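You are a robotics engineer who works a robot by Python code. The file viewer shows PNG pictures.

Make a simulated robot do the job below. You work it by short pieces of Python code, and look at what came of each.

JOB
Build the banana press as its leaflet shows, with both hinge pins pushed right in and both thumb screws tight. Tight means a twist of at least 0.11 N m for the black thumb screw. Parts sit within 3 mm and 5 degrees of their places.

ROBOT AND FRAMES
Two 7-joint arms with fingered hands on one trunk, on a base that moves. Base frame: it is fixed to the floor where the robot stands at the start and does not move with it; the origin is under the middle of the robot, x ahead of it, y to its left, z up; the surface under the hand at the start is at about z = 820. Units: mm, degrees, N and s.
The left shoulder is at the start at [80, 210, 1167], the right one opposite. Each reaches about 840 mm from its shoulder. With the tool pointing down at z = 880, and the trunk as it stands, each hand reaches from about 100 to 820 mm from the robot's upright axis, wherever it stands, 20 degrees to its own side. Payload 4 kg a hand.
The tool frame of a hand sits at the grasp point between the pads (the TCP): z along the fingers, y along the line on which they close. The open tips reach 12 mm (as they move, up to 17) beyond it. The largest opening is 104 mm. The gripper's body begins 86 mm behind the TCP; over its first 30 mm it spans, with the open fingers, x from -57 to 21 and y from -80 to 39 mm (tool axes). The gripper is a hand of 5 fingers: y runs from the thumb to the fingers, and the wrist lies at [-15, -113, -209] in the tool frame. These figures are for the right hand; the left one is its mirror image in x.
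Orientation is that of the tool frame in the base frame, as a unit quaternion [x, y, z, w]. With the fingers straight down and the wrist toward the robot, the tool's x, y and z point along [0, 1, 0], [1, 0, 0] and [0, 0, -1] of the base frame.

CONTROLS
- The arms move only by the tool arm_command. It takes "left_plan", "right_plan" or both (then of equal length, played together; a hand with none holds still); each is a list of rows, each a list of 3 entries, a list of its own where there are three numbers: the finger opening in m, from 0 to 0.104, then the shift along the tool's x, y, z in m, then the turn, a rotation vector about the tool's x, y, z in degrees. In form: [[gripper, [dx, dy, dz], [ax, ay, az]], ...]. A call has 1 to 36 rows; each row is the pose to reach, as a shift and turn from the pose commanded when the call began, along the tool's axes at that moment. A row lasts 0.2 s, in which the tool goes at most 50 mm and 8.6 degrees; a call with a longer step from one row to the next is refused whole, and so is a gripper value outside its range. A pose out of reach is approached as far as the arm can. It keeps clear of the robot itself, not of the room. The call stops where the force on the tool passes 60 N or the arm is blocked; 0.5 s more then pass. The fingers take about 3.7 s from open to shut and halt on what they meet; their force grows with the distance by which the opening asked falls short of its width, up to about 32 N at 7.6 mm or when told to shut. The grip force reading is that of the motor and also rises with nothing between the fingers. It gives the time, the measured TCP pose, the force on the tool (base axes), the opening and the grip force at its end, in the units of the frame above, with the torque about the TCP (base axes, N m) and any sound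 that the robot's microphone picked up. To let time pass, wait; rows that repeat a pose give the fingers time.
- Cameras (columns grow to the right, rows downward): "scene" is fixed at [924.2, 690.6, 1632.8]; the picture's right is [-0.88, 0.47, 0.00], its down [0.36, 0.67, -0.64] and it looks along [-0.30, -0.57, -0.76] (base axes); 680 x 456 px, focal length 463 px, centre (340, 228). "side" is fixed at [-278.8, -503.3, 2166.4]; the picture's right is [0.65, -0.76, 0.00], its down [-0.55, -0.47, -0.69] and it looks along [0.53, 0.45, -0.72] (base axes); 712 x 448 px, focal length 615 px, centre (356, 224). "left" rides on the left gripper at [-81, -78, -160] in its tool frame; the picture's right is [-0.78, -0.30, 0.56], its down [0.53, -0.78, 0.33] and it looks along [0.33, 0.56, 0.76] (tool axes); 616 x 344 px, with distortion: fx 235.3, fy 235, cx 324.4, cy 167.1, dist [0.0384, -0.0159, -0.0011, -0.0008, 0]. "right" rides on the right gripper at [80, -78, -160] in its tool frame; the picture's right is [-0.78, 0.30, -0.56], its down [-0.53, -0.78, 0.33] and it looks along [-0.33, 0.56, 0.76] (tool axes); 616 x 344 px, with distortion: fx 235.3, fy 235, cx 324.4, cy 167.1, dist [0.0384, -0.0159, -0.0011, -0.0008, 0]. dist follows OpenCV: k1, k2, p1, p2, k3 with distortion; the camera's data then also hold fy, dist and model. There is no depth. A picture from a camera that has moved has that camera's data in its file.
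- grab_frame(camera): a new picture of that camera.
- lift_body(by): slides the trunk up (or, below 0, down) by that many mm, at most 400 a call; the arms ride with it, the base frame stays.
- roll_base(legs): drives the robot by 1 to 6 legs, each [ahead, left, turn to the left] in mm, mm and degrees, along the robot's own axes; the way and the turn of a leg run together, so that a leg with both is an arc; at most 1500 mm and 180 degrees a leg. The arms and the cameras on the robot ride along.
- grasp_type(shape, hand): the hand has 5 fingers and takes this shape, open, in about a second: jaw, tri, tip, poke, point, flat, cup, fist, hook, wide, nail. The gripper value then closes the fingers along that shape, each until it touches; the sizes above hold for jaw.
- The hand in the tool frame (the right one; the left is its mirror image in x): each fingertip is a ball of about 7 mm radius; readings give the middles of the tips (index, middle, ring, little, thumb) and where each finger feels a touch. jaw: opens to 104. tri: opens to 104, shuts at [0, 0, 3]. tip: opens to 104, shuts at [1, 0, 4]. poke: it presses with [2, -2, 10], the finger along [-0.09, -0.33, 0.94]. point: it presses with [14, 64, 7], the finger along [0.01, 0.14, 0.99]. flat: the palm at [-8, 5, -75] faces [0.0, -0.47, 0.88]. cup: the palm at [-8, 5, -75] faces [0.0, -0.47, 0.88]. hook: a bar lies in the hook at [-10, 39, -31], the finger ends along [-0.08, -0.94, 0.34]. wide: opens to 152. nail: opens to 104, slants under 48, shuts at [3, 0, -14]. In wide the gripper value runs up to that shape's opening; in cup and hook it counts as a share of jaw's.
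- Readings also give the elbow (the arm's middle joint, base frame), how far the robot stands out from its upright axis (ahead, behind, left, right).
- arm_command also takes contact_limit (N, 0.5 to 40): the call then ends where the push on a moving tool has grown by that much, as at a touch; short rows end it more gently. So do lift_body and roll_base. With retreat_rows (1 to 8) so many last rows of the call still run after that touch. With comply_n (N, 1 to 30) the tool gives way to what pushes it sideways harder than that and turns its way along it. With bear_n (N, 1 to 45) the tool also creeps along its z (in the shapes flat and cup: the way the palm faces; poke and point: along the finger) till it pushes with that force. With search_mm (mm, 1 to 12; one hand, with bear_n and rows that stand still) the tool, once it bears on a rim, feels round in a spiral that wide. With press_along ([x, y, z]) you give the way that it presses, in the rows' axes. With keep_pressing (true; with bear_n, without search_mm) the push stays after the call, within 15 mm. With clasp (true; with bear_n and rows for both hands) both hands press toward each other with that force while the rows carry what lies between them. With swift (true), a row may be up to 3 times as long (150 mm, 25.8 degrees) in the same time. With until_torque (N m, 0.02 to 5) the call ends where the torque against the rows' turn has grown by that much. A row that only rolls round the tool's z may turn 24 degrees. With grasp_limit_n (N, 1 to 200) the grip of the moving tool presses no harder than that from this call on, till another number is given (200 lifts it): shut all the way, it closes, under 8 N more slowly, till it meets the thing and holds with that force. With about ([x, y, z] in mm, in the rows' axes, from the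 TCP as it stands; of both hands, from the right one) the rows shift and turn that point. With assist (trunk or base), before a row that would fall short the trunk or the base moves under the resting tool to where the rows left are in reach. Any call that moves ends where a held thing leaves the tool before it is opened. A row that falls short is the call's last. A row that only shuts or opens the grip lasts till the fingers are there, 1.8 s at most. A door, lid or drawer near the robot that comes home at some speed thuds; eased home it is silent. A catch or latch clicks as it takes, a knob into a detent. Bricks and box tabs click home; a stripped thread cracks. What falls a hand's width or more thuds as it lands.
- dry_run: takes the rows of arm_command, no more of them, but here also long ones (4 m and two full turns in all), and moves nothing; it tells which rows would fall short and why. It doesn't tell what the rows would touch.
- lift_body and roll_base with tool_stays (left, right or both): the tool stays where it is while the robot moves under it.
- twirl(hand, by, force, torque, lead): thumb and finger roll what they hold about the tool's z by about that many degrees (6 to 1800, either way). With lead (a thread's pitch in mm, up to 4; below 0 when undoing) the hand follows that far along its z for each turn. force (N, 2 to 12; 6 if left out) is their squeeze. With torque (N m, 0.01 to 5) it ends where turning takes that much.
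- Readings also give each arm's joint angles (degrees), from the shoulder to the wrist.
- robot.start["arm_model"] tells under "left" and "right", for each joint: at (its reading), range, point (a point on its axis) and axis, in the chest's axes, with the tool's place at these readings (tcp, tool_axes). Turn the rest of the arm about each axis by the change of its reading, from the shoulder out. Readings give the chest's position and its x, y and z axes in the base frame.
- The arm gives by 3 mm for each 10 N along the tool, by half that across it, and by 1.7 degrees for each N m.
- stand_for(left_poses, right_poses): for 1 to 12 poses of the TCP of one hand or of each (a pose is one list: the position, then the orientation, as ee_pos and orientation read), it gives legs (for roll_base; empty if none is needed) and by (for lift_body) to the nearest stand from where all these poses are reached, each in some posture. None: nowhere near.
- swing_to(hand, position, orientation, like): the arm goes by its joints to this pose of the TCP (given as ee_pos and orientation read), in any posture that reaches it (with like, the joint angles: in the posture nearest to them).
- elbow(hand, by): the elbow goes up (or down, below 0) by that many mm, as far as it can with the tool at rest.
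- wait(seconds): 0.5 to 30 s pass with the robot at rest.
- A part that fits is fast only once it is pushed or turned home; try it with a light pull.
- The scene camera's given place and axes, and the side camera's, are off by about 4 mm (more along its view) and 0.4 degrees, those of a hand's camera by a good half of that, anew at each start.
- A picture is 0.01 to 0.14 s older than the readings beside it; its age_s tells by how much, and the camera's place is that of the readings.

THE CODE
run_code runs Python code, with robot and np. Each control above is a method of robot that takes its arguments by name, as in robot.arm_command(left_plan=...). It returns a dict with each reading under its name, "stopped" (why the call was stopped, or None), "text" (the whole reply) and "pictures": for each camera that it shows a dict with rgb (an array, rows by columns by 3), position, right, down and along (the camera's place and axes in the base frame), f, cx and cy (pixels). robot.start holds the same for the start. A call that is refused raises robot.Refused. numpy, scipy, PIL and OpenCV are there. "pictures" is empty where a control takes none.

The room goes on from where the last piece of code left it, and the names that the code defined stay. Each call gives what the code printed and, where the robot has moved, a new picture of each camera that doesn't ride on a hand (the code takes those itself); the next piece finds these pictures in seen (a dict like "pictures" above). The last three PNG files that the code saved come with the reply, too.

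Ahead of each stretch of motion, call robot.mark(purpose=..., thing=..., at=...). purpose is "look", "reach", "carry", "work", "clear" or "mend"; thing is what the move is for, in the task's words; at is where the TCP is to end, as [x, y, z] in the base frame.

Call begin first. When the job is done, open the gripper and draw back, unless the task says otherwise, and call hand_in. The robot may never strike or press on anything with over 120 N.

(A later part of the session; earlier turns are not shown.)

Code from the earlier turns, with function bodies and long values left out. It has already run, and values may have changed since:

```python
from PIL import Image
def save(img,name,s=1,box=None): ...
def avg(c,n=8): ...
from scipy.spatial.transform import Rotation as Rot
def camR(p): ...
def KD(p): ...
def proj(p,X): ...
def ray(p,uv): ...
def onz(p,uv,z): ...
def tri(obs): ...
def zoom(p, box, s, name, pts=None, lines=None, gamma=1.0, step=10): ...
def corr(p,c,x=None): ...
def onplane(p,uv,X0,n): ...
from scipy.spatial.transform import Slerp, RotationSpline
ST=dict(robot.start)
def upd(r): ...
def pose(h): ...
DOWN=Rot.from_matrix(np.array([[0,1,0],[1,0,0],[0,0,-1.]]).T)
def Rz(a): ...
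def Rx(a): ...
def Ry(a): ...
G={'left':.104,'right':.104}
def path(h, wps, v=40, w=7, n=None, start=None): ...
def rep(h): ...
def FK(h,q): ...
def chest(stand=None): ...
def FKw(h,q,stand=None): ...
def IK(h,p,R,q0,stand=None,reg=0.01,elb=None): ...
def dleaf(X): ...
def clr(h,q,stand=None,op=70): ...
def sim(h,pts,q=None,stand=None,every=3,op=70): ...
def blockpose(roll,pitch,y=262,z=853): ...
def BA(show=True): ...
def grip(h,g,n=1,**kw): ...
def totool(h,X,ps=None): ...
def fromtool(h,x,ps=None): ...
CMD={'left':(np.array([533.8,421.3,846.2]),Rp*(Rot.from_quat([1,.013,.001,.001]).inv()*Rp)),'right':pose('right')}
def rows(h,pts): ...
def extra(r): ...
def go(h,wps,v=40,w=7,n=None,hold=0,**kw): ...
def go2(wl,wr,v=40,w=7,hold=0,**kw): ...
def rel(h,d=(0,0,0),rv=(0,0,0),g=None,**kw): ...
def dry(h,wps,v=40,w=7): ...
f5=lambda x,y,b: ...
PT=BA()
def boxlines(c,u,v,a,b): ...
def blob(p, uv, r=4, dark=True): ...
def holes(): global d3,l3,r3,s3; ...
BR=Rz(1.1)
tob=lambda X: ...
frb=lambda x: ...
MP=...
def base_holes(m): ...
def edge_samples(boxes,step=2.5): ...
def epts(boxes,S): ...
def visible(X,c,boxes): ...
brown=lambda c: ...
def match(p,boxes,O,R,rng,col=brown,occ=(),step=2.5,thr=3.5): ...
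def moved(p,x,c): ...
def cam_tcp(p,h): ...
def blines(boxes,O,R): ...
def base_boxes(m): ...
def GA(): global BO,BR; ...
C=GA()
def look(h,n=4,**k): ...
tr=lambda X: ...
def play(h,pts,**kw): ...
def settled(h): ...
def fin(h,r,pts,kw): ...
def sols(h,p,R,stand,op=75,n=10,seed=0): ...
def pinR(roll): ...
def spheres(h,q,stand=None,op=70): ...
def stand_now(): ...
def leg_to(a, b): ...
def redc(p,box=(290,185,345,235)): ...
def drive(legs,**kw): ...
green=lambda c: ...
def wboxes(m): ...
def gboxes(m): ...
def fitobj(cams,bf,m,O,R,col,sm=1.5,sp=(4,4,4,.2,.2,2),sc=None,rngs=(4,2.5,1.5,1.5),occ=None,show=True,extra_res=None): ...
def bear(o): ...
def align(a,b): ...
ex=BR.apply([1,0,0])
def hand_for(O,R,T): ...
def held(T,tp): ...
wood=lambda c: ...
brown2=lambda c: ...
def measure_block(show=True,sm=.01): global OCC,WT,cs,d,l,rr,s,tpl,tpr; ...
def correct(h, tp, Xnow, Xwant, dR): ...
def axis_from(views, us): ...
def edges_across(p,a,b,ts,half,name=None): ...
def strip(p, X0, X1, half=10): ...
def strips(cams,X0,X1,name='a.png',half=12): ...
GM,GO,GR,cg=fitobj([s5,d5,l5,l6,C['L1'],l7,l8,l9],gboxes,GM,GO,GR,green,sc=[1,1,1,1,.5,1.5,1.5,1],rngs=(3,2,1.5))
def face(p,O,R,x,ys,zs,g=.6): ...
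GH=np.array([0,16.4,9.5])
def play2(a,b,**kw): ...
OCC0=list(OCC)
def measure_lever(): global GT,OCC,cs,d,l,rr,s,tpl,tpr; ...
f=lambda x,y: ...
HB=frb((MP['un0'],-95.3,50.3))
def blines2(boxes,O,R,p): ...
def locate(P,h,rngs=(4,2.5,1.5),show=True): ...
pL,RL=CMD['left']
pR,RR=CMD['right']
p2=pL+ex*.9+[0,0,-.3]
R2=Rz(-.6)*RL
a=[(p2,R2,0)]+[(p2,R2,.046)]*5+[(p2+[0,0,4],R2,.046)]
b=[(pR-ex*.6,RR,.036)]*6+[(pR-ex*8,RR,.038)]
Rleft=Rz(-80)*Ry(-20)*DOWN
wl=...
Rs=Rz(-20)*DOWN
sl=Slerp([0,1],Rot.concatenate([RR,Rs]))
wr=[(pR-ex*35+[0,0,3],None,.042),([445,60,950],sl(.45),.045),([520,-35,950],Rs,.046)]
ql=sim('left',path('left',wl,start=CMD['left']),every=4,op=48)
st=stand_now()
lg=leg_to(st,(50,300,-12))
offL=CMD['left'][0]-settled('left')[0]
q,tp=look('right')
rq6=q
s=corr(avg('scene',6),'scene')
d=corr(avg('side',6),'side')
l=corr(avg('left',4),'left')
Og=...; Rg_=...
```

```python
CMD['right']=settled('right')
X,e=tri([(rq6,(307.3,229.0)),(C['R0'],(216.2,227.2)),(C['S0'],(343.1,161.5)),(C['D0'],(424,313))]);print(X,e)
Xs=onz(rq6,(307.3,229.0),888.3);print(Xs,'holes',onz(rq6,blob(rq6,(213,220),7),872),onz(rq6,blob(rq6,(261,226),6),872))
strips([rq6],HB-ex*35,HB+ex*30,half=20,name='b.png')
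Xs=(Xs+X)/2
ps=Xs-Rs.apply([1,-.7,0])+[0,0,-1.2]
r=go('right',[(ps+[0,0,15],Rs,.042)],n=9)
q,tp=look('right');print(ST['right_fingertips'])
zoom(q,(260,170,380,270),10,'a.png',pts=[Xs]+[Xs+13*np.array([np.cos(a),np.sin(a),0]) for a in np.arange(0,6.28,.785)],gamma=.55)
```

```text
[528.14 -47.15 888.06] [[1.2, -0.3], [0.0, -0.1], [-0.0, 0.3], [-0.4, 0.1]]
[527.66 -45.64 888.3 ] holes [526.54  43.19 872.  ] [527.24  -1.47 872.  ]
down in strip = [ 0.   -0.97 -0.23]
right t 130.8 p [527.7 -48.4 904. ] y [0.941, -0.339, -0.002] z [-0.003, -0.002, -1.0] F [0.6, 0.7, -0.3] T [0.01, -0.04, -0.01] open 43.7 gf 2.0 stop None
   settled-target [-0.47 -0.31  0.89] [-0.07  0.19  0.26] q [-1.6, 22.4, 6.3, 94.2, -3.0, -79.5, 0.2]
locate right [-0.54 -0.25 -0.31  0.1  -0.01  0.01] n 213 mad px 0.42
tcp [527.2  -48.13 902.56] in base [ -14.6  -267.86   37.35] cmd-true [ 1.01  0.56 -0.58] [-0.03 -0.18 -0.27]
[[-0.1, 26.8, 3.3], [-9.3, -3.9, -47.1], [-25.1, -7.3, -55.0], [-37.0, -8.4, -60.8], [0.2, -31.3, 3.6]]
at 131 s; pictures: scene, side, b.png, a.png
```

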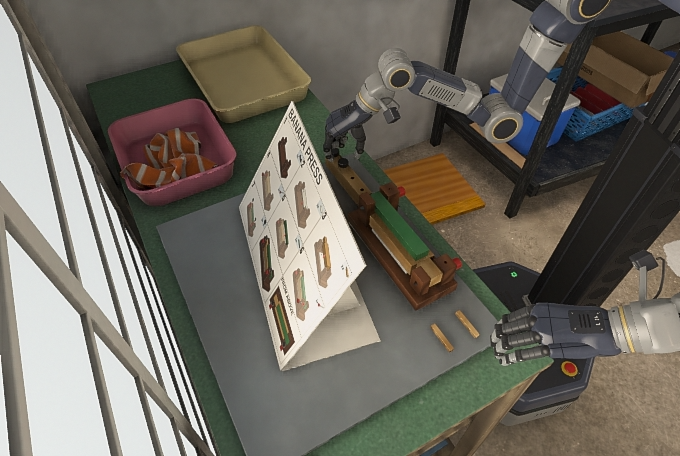

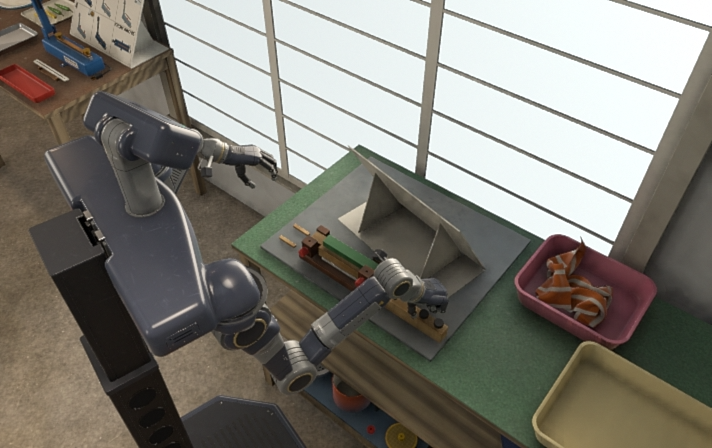

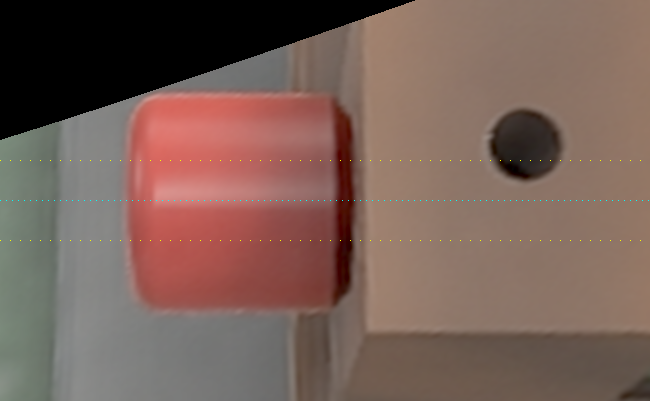

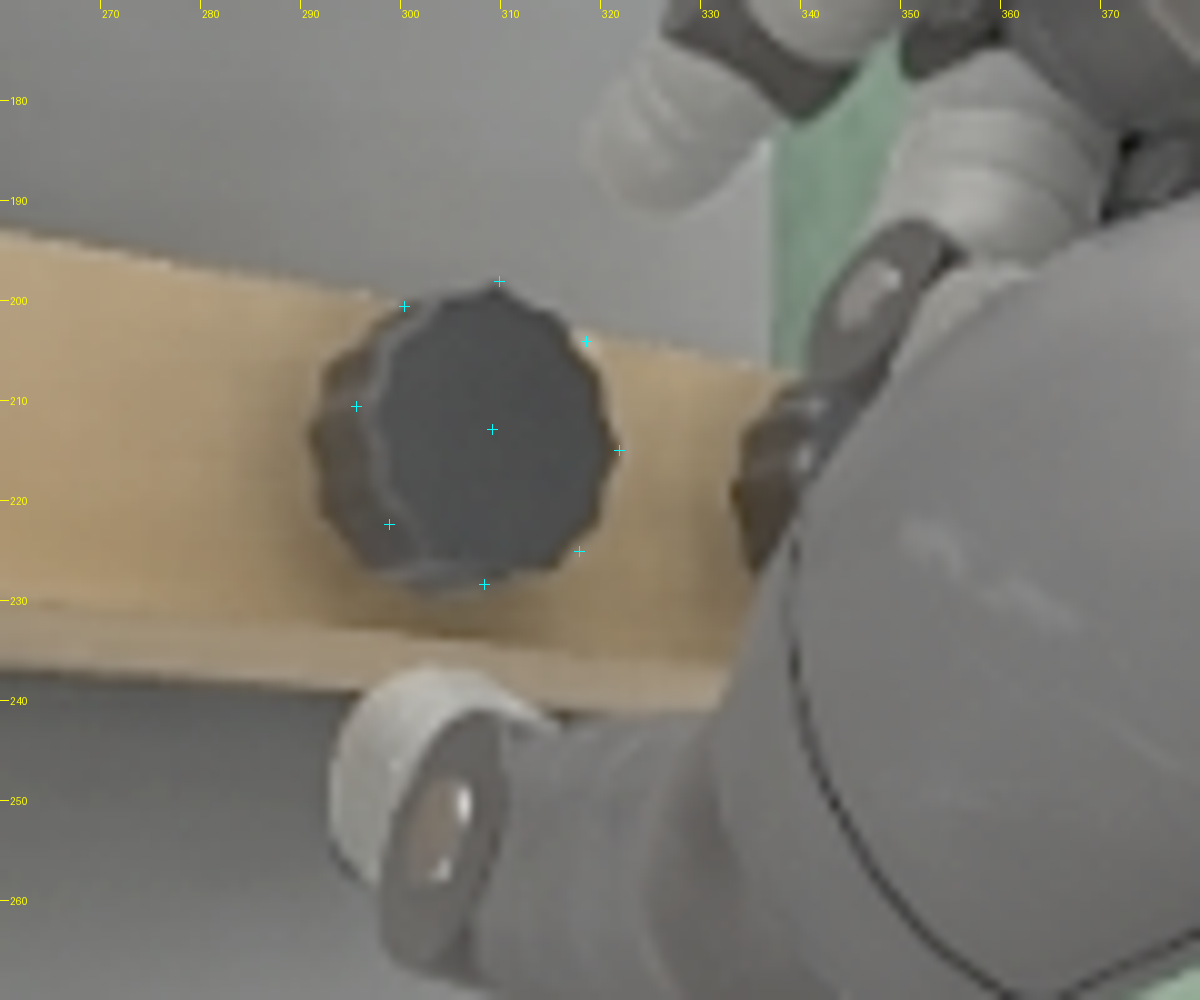

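```python
r=rel('right',(1.6,.9,-15.6),g=.034,v=10)
r=grip('right',0.0,2,grasp_limit_n=9)
q,tp=look('right');print('screw in tool',totool('right',Xs,tp));tpg=tp
ring=lambda X,r=12.3:[X]+[X+r*np.array([np.cos(a),np.sin(a),0]) for a in np.arange(0,6.28,.785)]
zoom(q,(260,170,380,270),8,'a.png',pts=ring(Xs),gamma=.55)
SA=frb(base_holes(MP)['An_h']);SB=frb(base_holes(MP)['Bn_h'])
robot.mark(purpose="carry",thing="first thumb screw",at=(SA+[0,0,25]).tolist())
r=rel('right',(0,0,30),v=8,contact_limit=8)
q,tp=look('right');ST_=totool('right',Xs,tpg)
pp=ring(fromtool('right',ST_,tp))+[fromtool('right',ST_+[0,0,z],tp) for z in(10,20,30,40)]
zoom(q,(260,170,380,270),10,'b.png',pts=pp,gamma=.55)
s=corr(avg('scene',6),'scene');zoom(s,(320,125,380,180),16,'c.png',pts=pp[-4:]+pp[:1],gamma=.6)
```

```text
right t 132.1 p [529.2 -48.  887.5] y [0.941, -0.339, -0.002] z [-0.003, -0.002, -1.0] F [0.5, -0.5, -0.3] T [-0.01, 0.02, 0.02] open 33.9 gf 0.0 stop None
   settled-target [ 0.27 -0.91  1.04] [-0.16  0.2   0.19] q [-1.8, 21.1, 6.2, 92.3, -3.1, -76.4, 0.7]
right t 133.8 p [529.2 -48.1 887.6] y [0.941, -0.339, -0.002] z [-0.003, -0.002, -1.0] F [-0.1, 0.7, 0.4] T [0.02, 0.0, -0.02] open 18.1 gf 9.4 stop None
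[[0.4, 14.5, 3.6], [-8.9, -4.4, -55.1], [-25.5, -6.7, -62.7], [-36.4, -6.7, -68.3], [0.0, -18.3, 3.1]] ['right_touch: [[0.0, 11.9, 4.7], -, -, -, [-0.6, -13.8, 3.0]]']
locate right [-0.9   1.01 -0.48 -0.07 -0.02 -0.03] n 189 mad px 0.41
tcp [529.13 -46.7  887.08] in base [ -12.63 -266.48   21.87] cmd-true [ 0.68  0.03 -0.7 ] [ 0.23 -0.15 -0.14]
screw in tool [-0.14 -1.26 -1.1 ]
right t 135.6 p [529.7 -47.4 918.4] y [0.941, -0.339, -0.002] z [-0.003, -0.002, -1.0] F [0.5, 0.0, -0.6] T [-0.02, 0.02, 0.0] open 18.1 gf 8.8 stop None
   settled-target [-0.56 -0.84  0.46] [-0.11  0.19  0.21] q [-1.6, 24.0, 6.1, 94.9, -3.2, -81.8, 0.2]
   > right_touch: [[0.3, 10.9, 5.5], -, -, -, [0.7, -12.6, 2.7]]
locate right [ 0.19 -0.22  0.45 -0.01  0.13  0.07] n 222 mad px 0.37
tcp [529.44 -47.73 917.28] in base [ -12.37 -267.49   52.08] cmd-true [ 0.37  1.06 -0.9 ] [ 0.12 -0.32 -0.28]
at 136 s; pictures: scene, side, a.png, b.png, c.png
```

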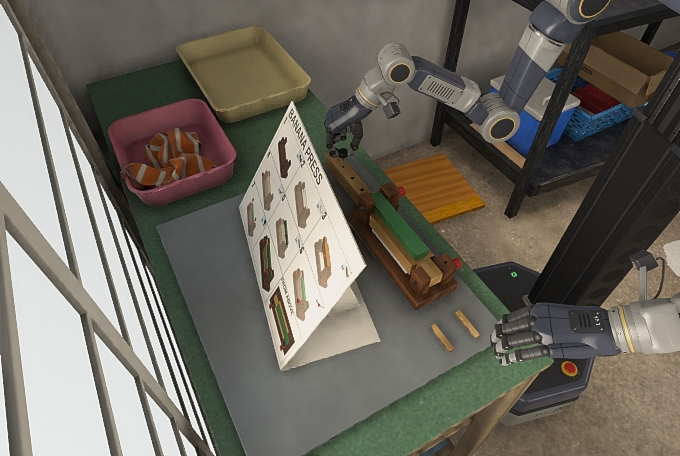

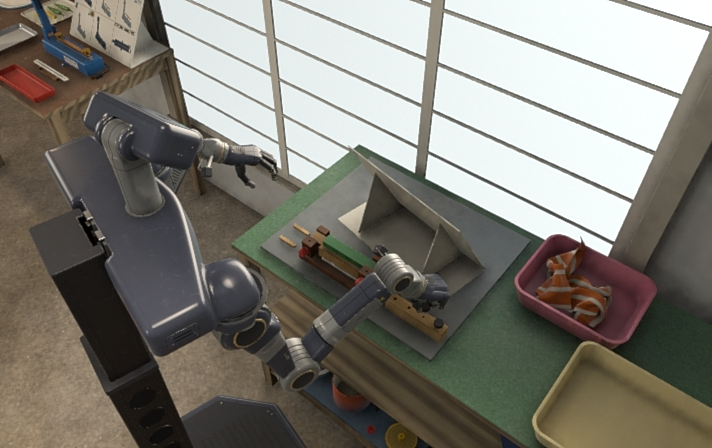

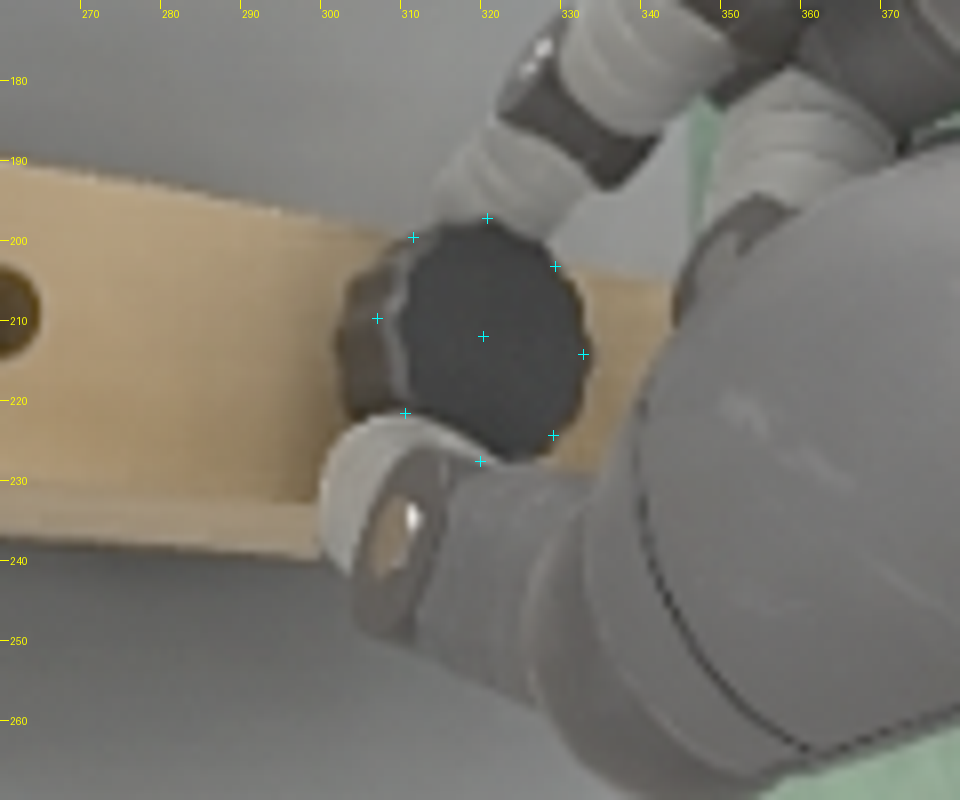

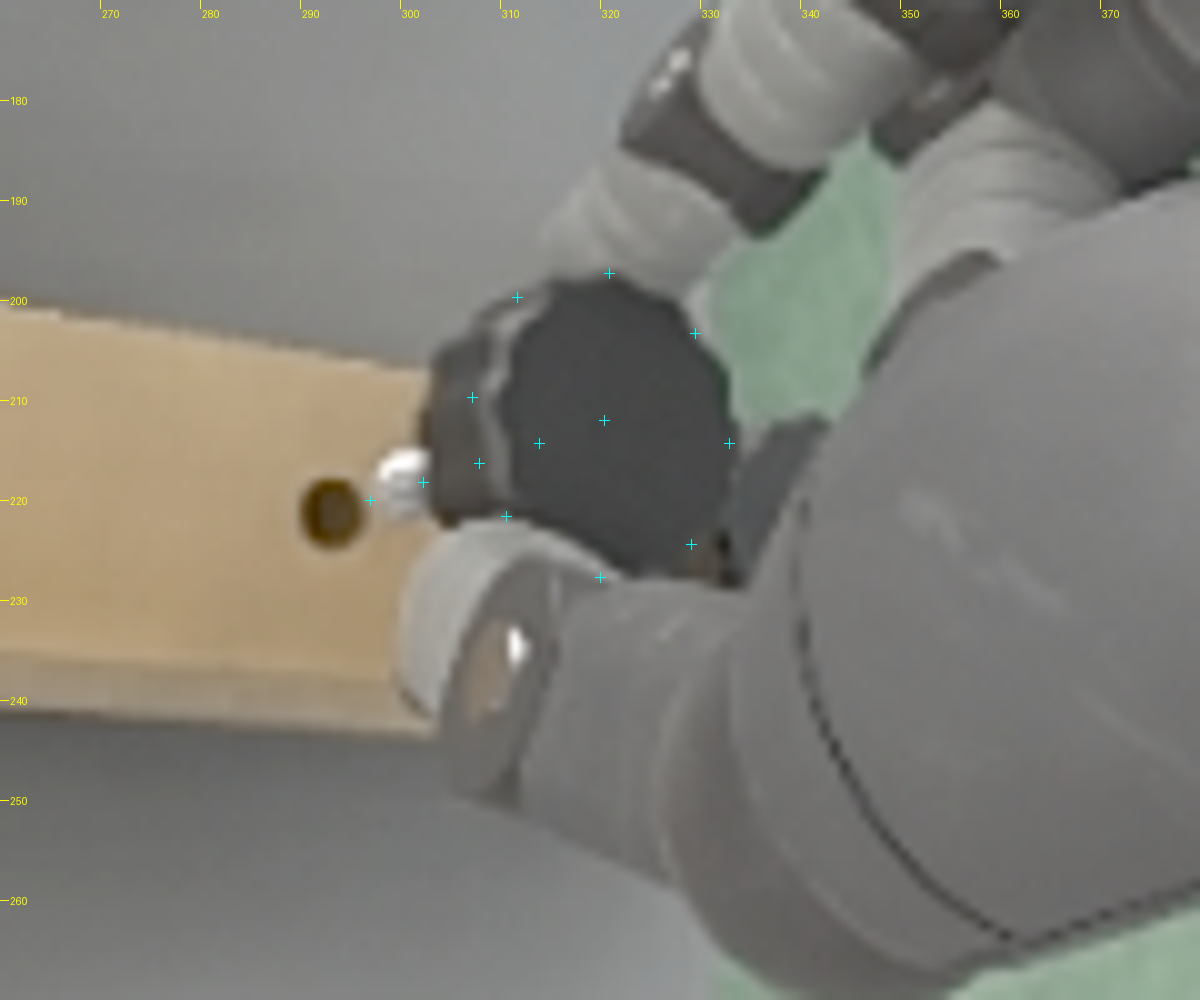

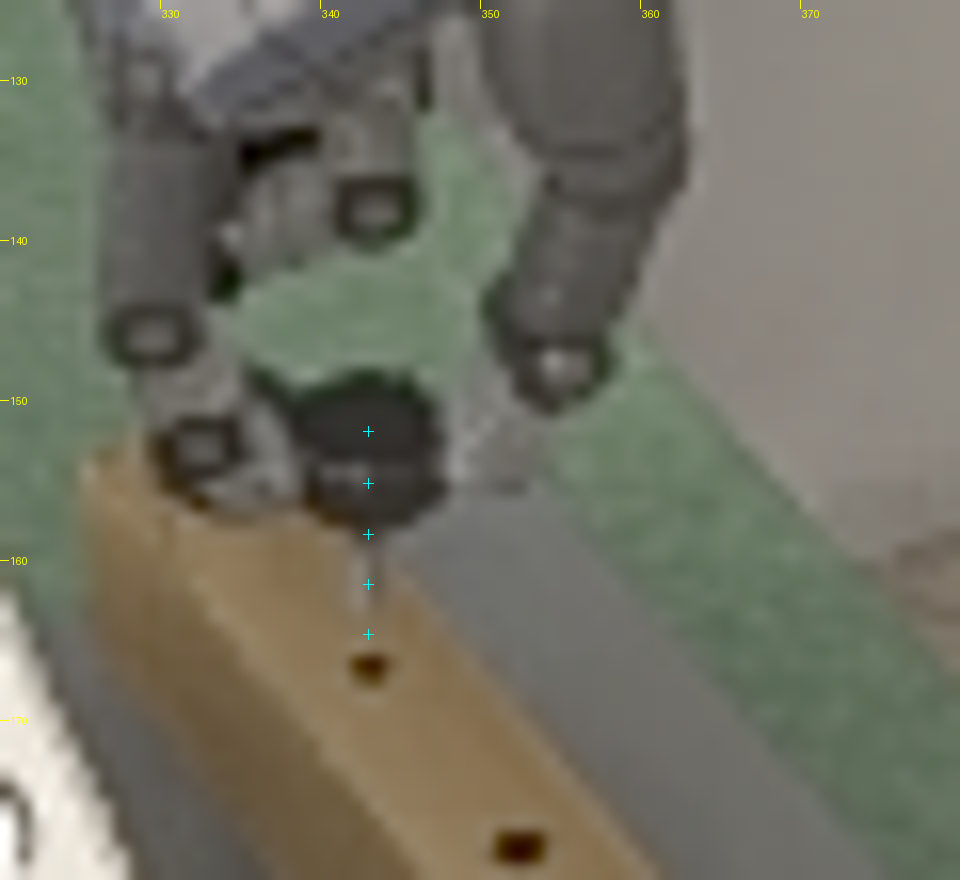

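```python
P=avg('right',6); Image.fromarray(P['rgb']).resize((1232,688),Image.BICUBIC).save('a.png')
S=avg('scene',4); Image.fromarray(S['rgb']).resize((1360,912),Image.BICUBIC).save('b.png')
RA=Rz(15)*DOWN
tipT=np.array([-0.5,-1.1,34.5])
pA=SA+[0,0,6]-RA.apply(tipT)
print(pA)
wps=[(np.array([525,-20,985.]),None,None),(np.array([515,60,1000.]),Rz(-12)*DOWN,None),(np.array([508,200,1000.]),Rz(3)*DOWN,None),(pA+[0,-15,25],Rz(13)*DOWN,None),(pA,RA,None)]
dry('right',wps)
```

```text
[504.73 324.49 953.92]
every row is in reach
right fingertips at the last pose, as now bent (base frame): [[519.0, 329.0, 951.0], [505.0, 315.0, 1013.0], [507.0, 299.0, 1020.0], [509.0, 287.0, 1025.0], [488.0, 320.0, 952.0]]
at 136 s; pictures: scene, side, a.png, b.png
```

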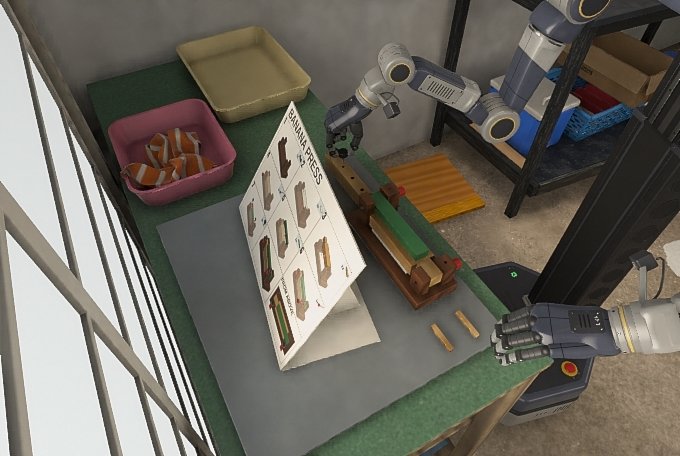

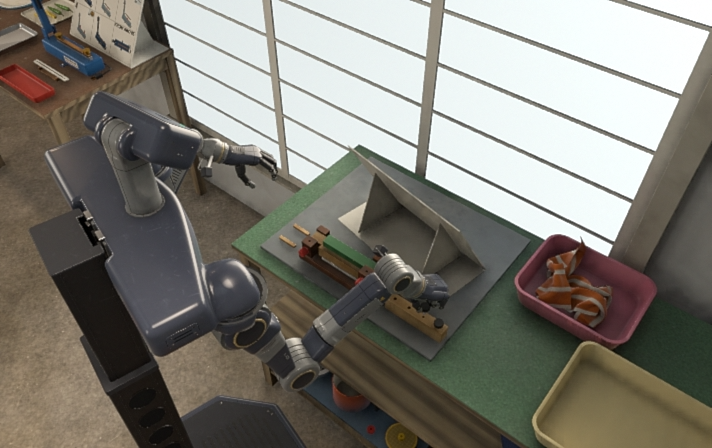

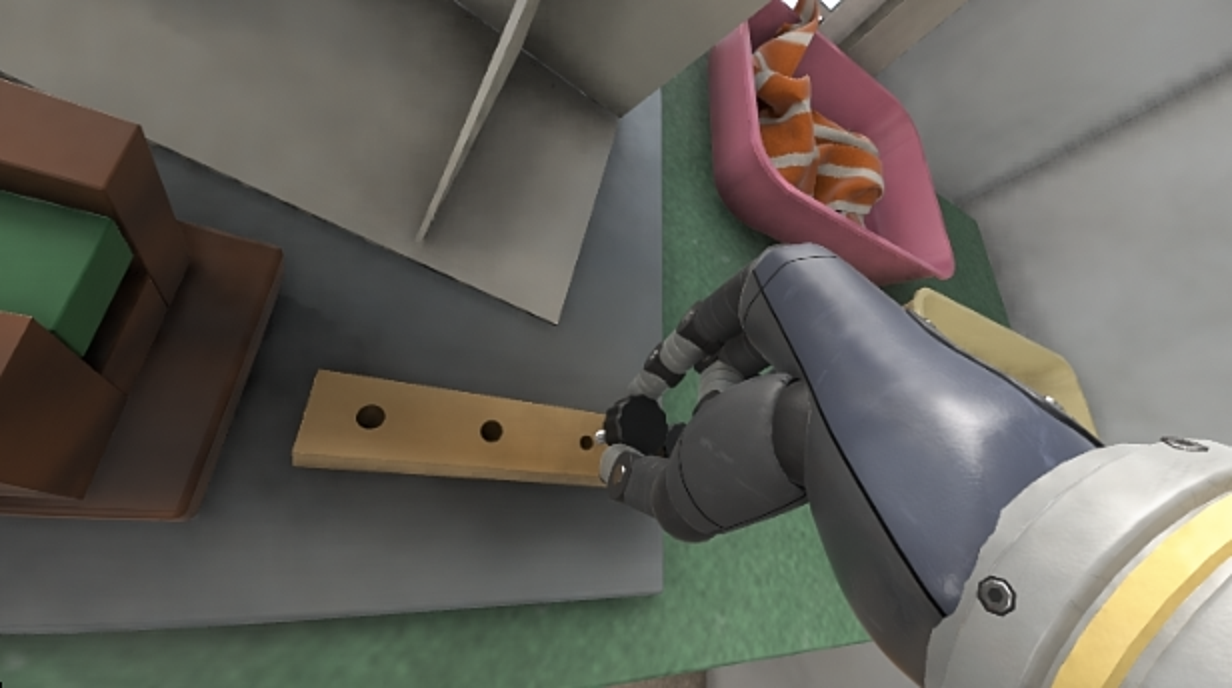

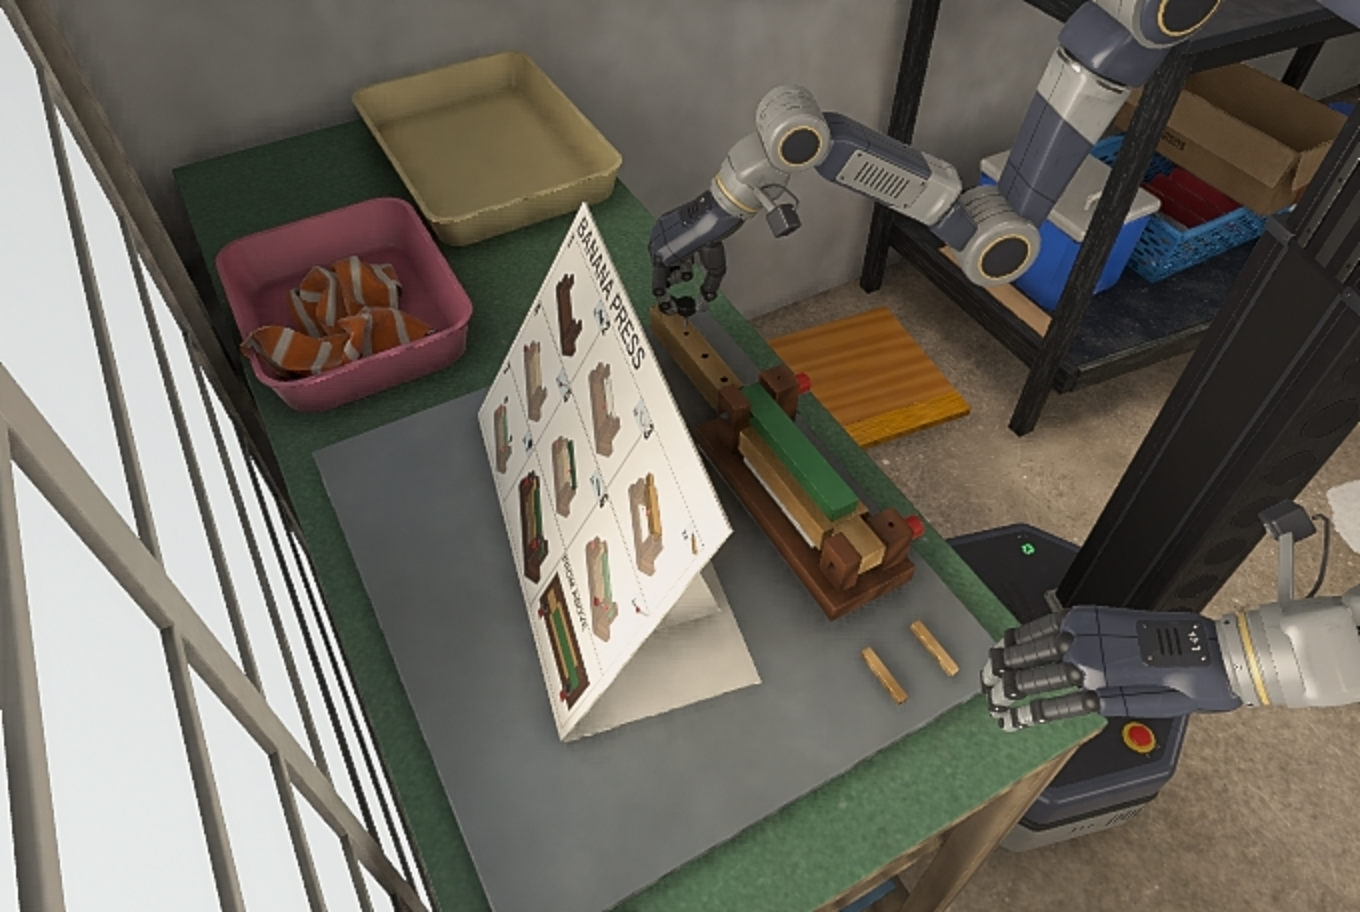

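```python
robot.mark(purpose='carry',thing='first thumb screw',at=[float(x) for x in (pA-[0,0,10])])
wps=[(np.array([525,-15,980.]),None,None),(np.array([516,70,997.]),Rz(-11)*DOWN,None),(np.array([508,200,997.]),Rz(3)*DOWN,None),(pA+[0,-18,22],Rz(13)*DOWN,None),(pA,RA,None)]
r=go('right',wps,v=36,hold=1)
q,tp=look('right')
ql,tpl=look('left')
tip=fromtool('right',tipT,tp);top=fromtool('right',ST_,tp)
print('tip',tip,'top',top,'SA',SA, 'axis',tp[1].apply([0,0,1]))
u=proj(q,SA);print(u)
zoom(q,(int(u[0])-40,int(u[1])-30,int(u[0])+50,int(u[1])+30),12,'a.png',pts=[SA,tip,top])
u=proj(ql,SA);print(u)
zoom(ql,(int(u[0])-40,max(0,int(u[1])-65),int(u[0])+70,int(u[1])+20),10,'b.png',pts=[SA,tip,top])
S=corr(avg('scene',6),'scene');u=proj(S,SA)
zoom(S,(int(u[0])-30,int(u[1])-35,int(u[0])+30,int(u[1])+15),16,'c.png',pts=[SA,tip,top])
```

```text
right t 138.8 p [506.7 322.1 954.8] y [0.966, 0.258, -0.002] z [-0.001, -0.002, -1.0] F [0.3, -0.1, 0.4] T [0.02, 0.01, -0.04] open 18.6 gf 9.3 stop None
   settled-target [ 2.45 -1.33 -0.75] [0.03 0.   0.07] q [-35.1, 32.0, -13.8, 92.2, -4.7, -88.4, 18.8]
   > right_touch: [[-0.3, 10.7, 4.5], -, -, -, [0.2, -13.0, 3.1]]
locate right [ 0.66 -0.68  0.11 -0.12  0.04  0.19] n 295 mad px 0.19
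tcp [507.83 322.48 953.28] in base [-27.08 103.1   87.68] cmd-true [-3.11  2.01  0.64] [ 0.09 -0.04 -0.25]
locate left [-0.42 -0.24 -0.93 -0.02 -0.07  0.17] n 286 mad px 0.17
tcp [540.25 537.04 983.47] in base [  9.32 317.04 117.69] cmd-true [4.69 1.83 2.22] [-0.06  0.24 -0.56]
tip [506.88 321.65 918.78] top [506.65 322.02 954.38] SA [503.79 323.72 913.42] axis [-0. -0. -1.]
[293.54 221.24]
[510.19  78.9 ]
at 139 s; pictures: scene, side, a.png, b.png, c.png
```

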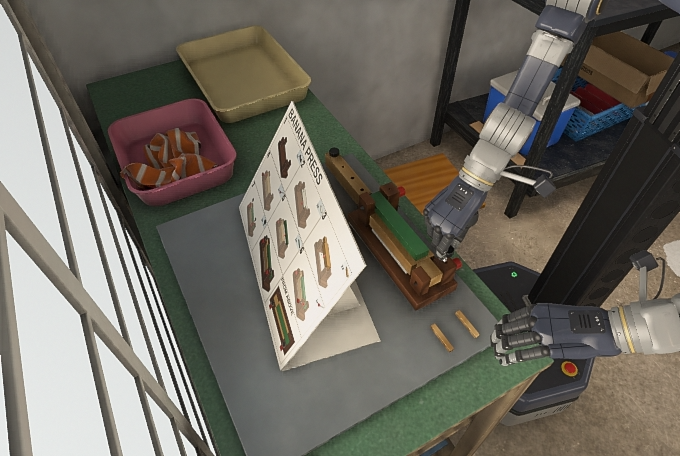

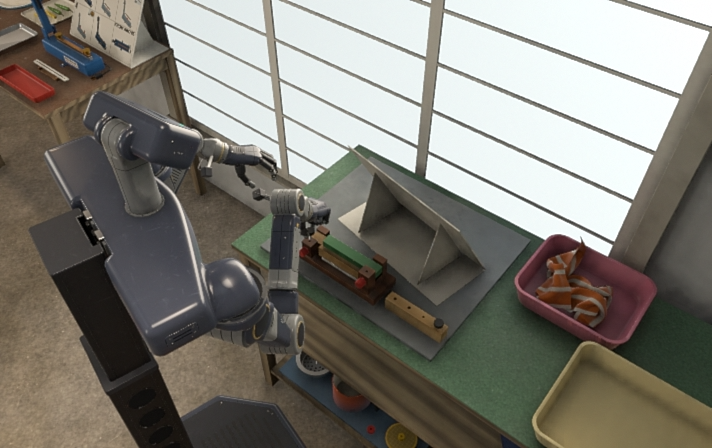

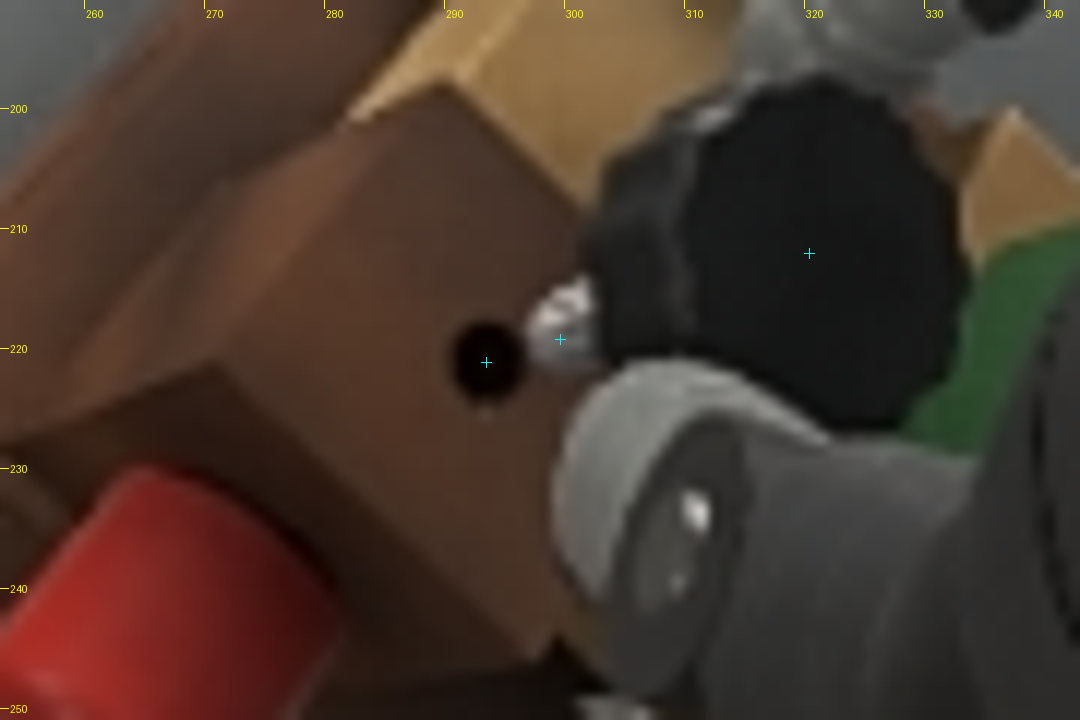

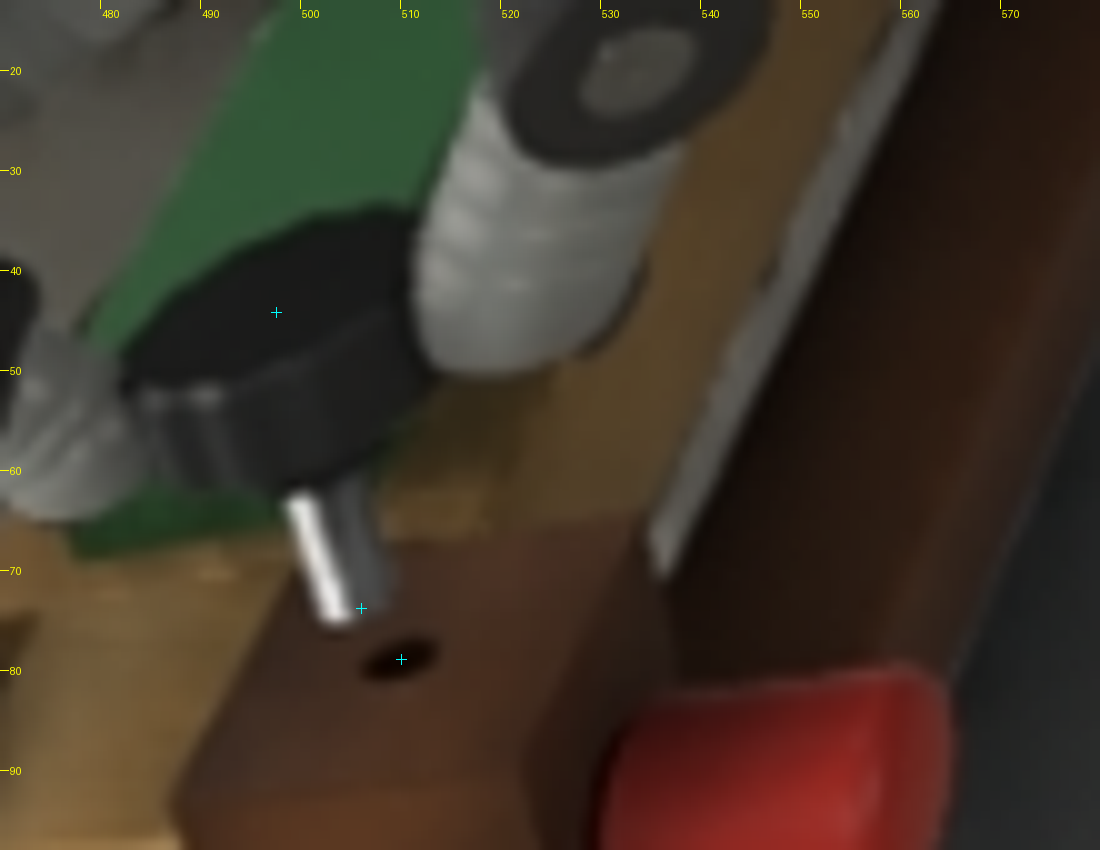

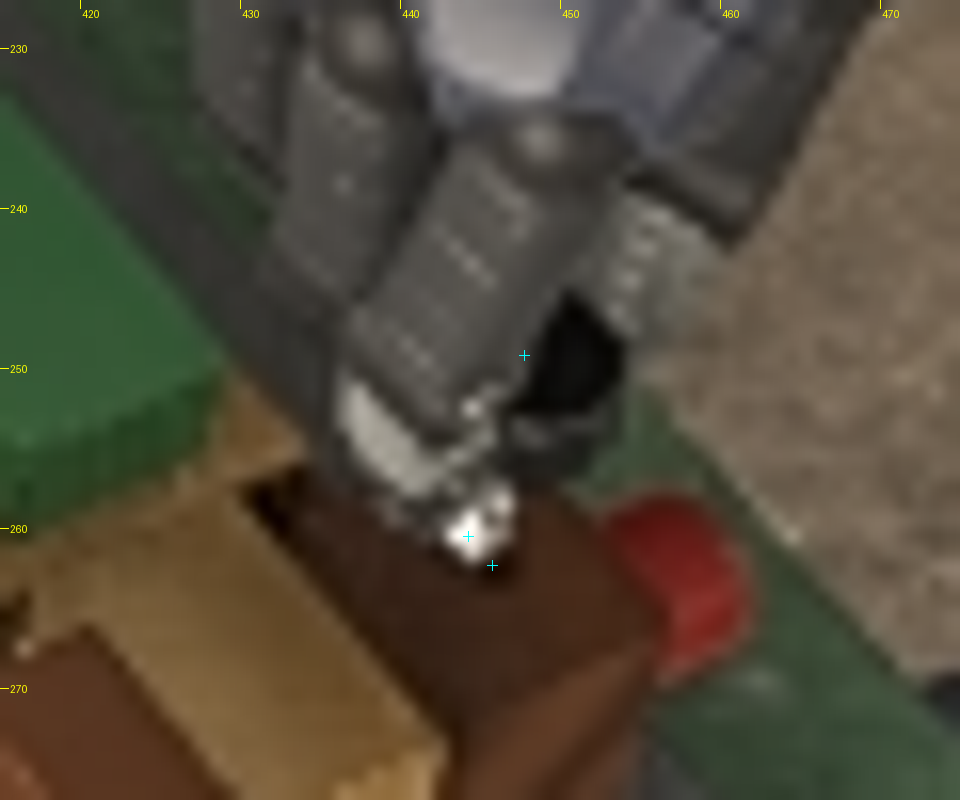

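```python
def cyl(X,r,n=24):
    a=np.linspace(0,2*np.pi,n+1);Pp=[X+r*np.array([np.cos(t),np.sin(t),0]) for t in a];return list(zip(Pp,Pp[1:]))
```

```text
(obs)
at 139 s; pictures: none, as the robot has not moved
```

```python
T1,e1=tri([(q,np.array([300.0,218.7])),(ql,np.array([505.7,73.3]))]);T0,e0=tri([(q,np.array([321.6,212.2])),(ql,np.array([497.3,43.2]))])
print(T1,e1,T0,e0,totool('right',T1,tp),totool('right',T0,tp))
L=cyl(T1,3)+cyl(T0,12.2)+cyl(T0+(T1-T0)/np.linalg.norm(T1-T0)*10,12.2)+cyl(SA,3.2)
zoom(q,(280,190,345,235),16,'a.png',lines=L,gamma=.6)
zoom(ql,(470,25,535,90),14,'b.png',lines=L,gamma=.6)
```

```text
[506.94 322.14 919.91] [[-0.0, 0.0], [-0.0, -0.0]] [506.91 321.48 955.14] [[0.0, -0.0], [0.1, 0.0]] [-0.05 -0.92 33.37] [-0.73 -1.16 -1.86]
at 139 s; pictures: a.png, b.png
```

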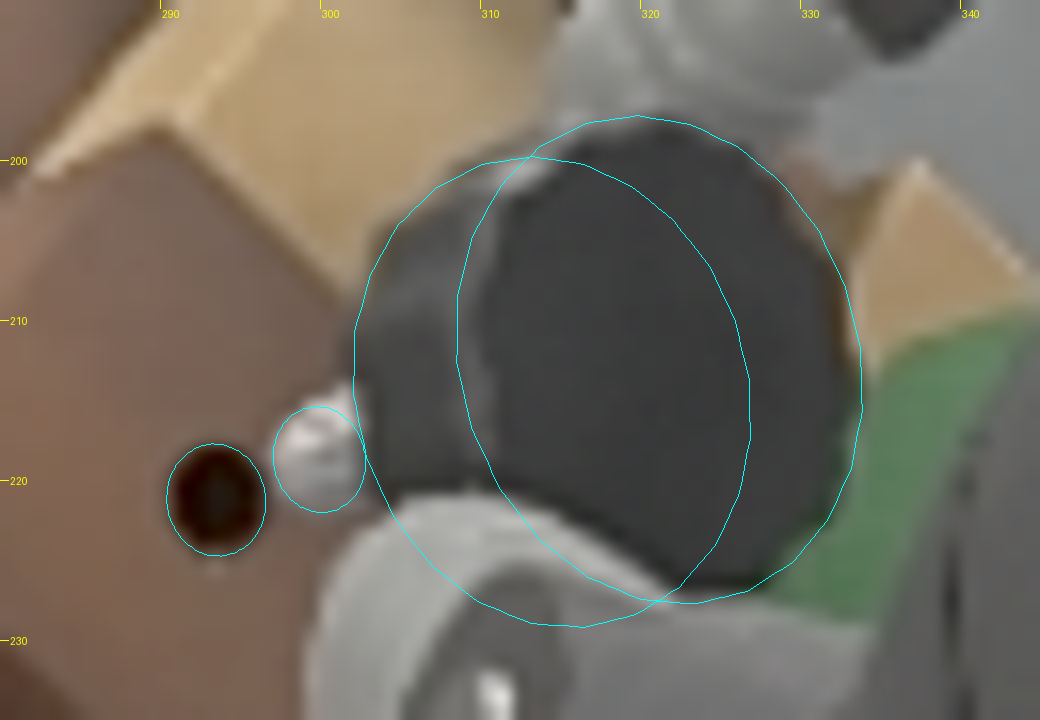

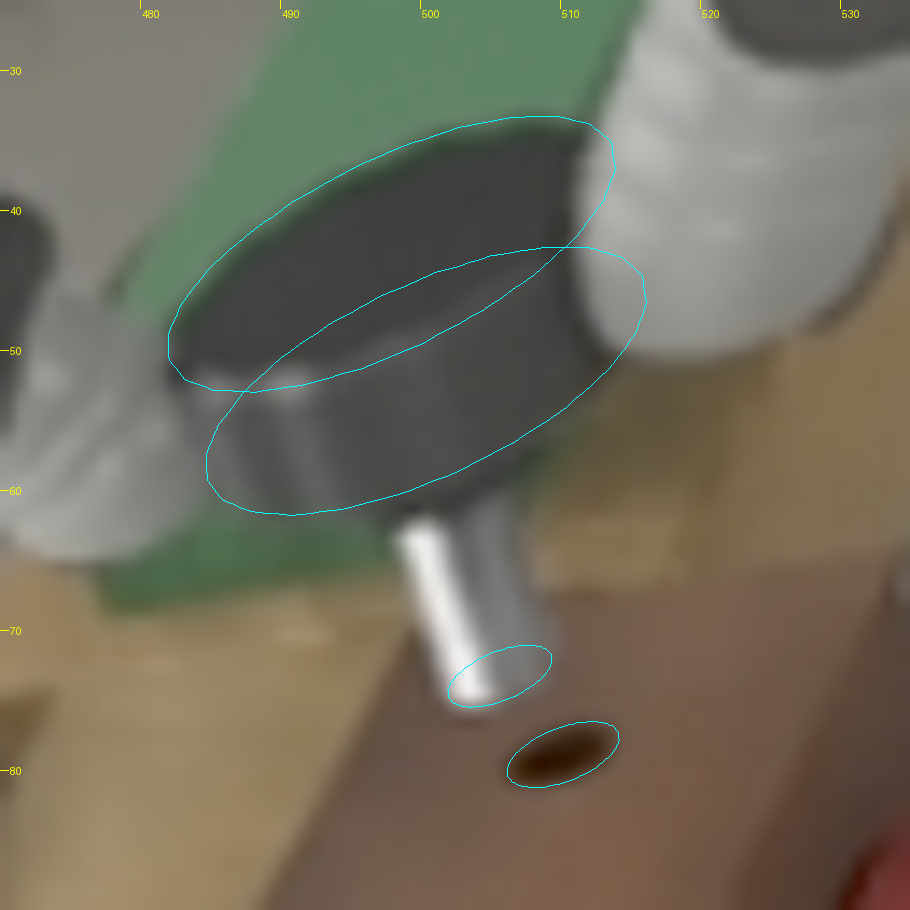

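```python
tipT=totool('right',T1,tp);topT=totool('right',T0,tp)
pc,Rc=correct('right',tp,T1,SA+[0,0,1.8],Rx(-0.6))
r=go('right',[(pc,Rc,None)],n=3,hold=1)
def chk(S0,left=True):
    global q,tp,ql
    q,tp=look('right')
    tip=fromtool('right',tipT,tp);top=fromtool('right',topT,tp)
    print('tip-S',tip-S0,'top-S',top-S0)
    L=cyl(tip,3)+cyl(top,12)+cyl(S0,3.2)
    zoom(q,(270,185,345,240),14,'a.png',lines=L,gamma=.6)
    if left:
        ql,_=look('left');zoom(ql,(465,25,545,100),12,'b.png',lines=L,gamma=.6)
    return tip,top
tip,top=chk(SA)
```

```text
right t 139.7 p [503.1 325.4 950.1] y [0.967, 0.255, -0.004] z [-0.001, -0.012, -1.0] F [0.7, -0.4, 0.3] T [0.0, 0.03, 0.03] open 18.6 gf 8.4 stop None
   settled-target [ 1.  -1.3  0.5] [ 0.02 -0.02 -0.09] q [-35.7, 31.4, -14.3, 92.4, -5.7, -88.3, 19.5]
   > right_touch: [[0.2, 11.4, 4.8], -, -, -, [0.5, -13.3, 3.5]]
locate right [ 0.54  0.06  0.02 -0.27 -0.04  0.32] n 286 mad px 0.21
tcp [503.12 325.19 949.74] in base [-31.74 105.89  84.14] cmd-true [-1.54  1.23 -0.52] [ 0.25  0.05 -0.24]
tip-S [-1.51  0.68  2.96] top-S [-1.6   0.48 38.2 ]
locate left [-0.4  -0.29 -0.86 -0.   -0.07  0.17] n 288 mad px 0.17
tcp [540.26 537.11 983.53] in base [  9.33 317.12 117.74] cmd-true [4.68 1.75 2.17] [-0.08  0.24 -0.56]
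at 140 s; pictures: scene, side, a.png, b.png
```

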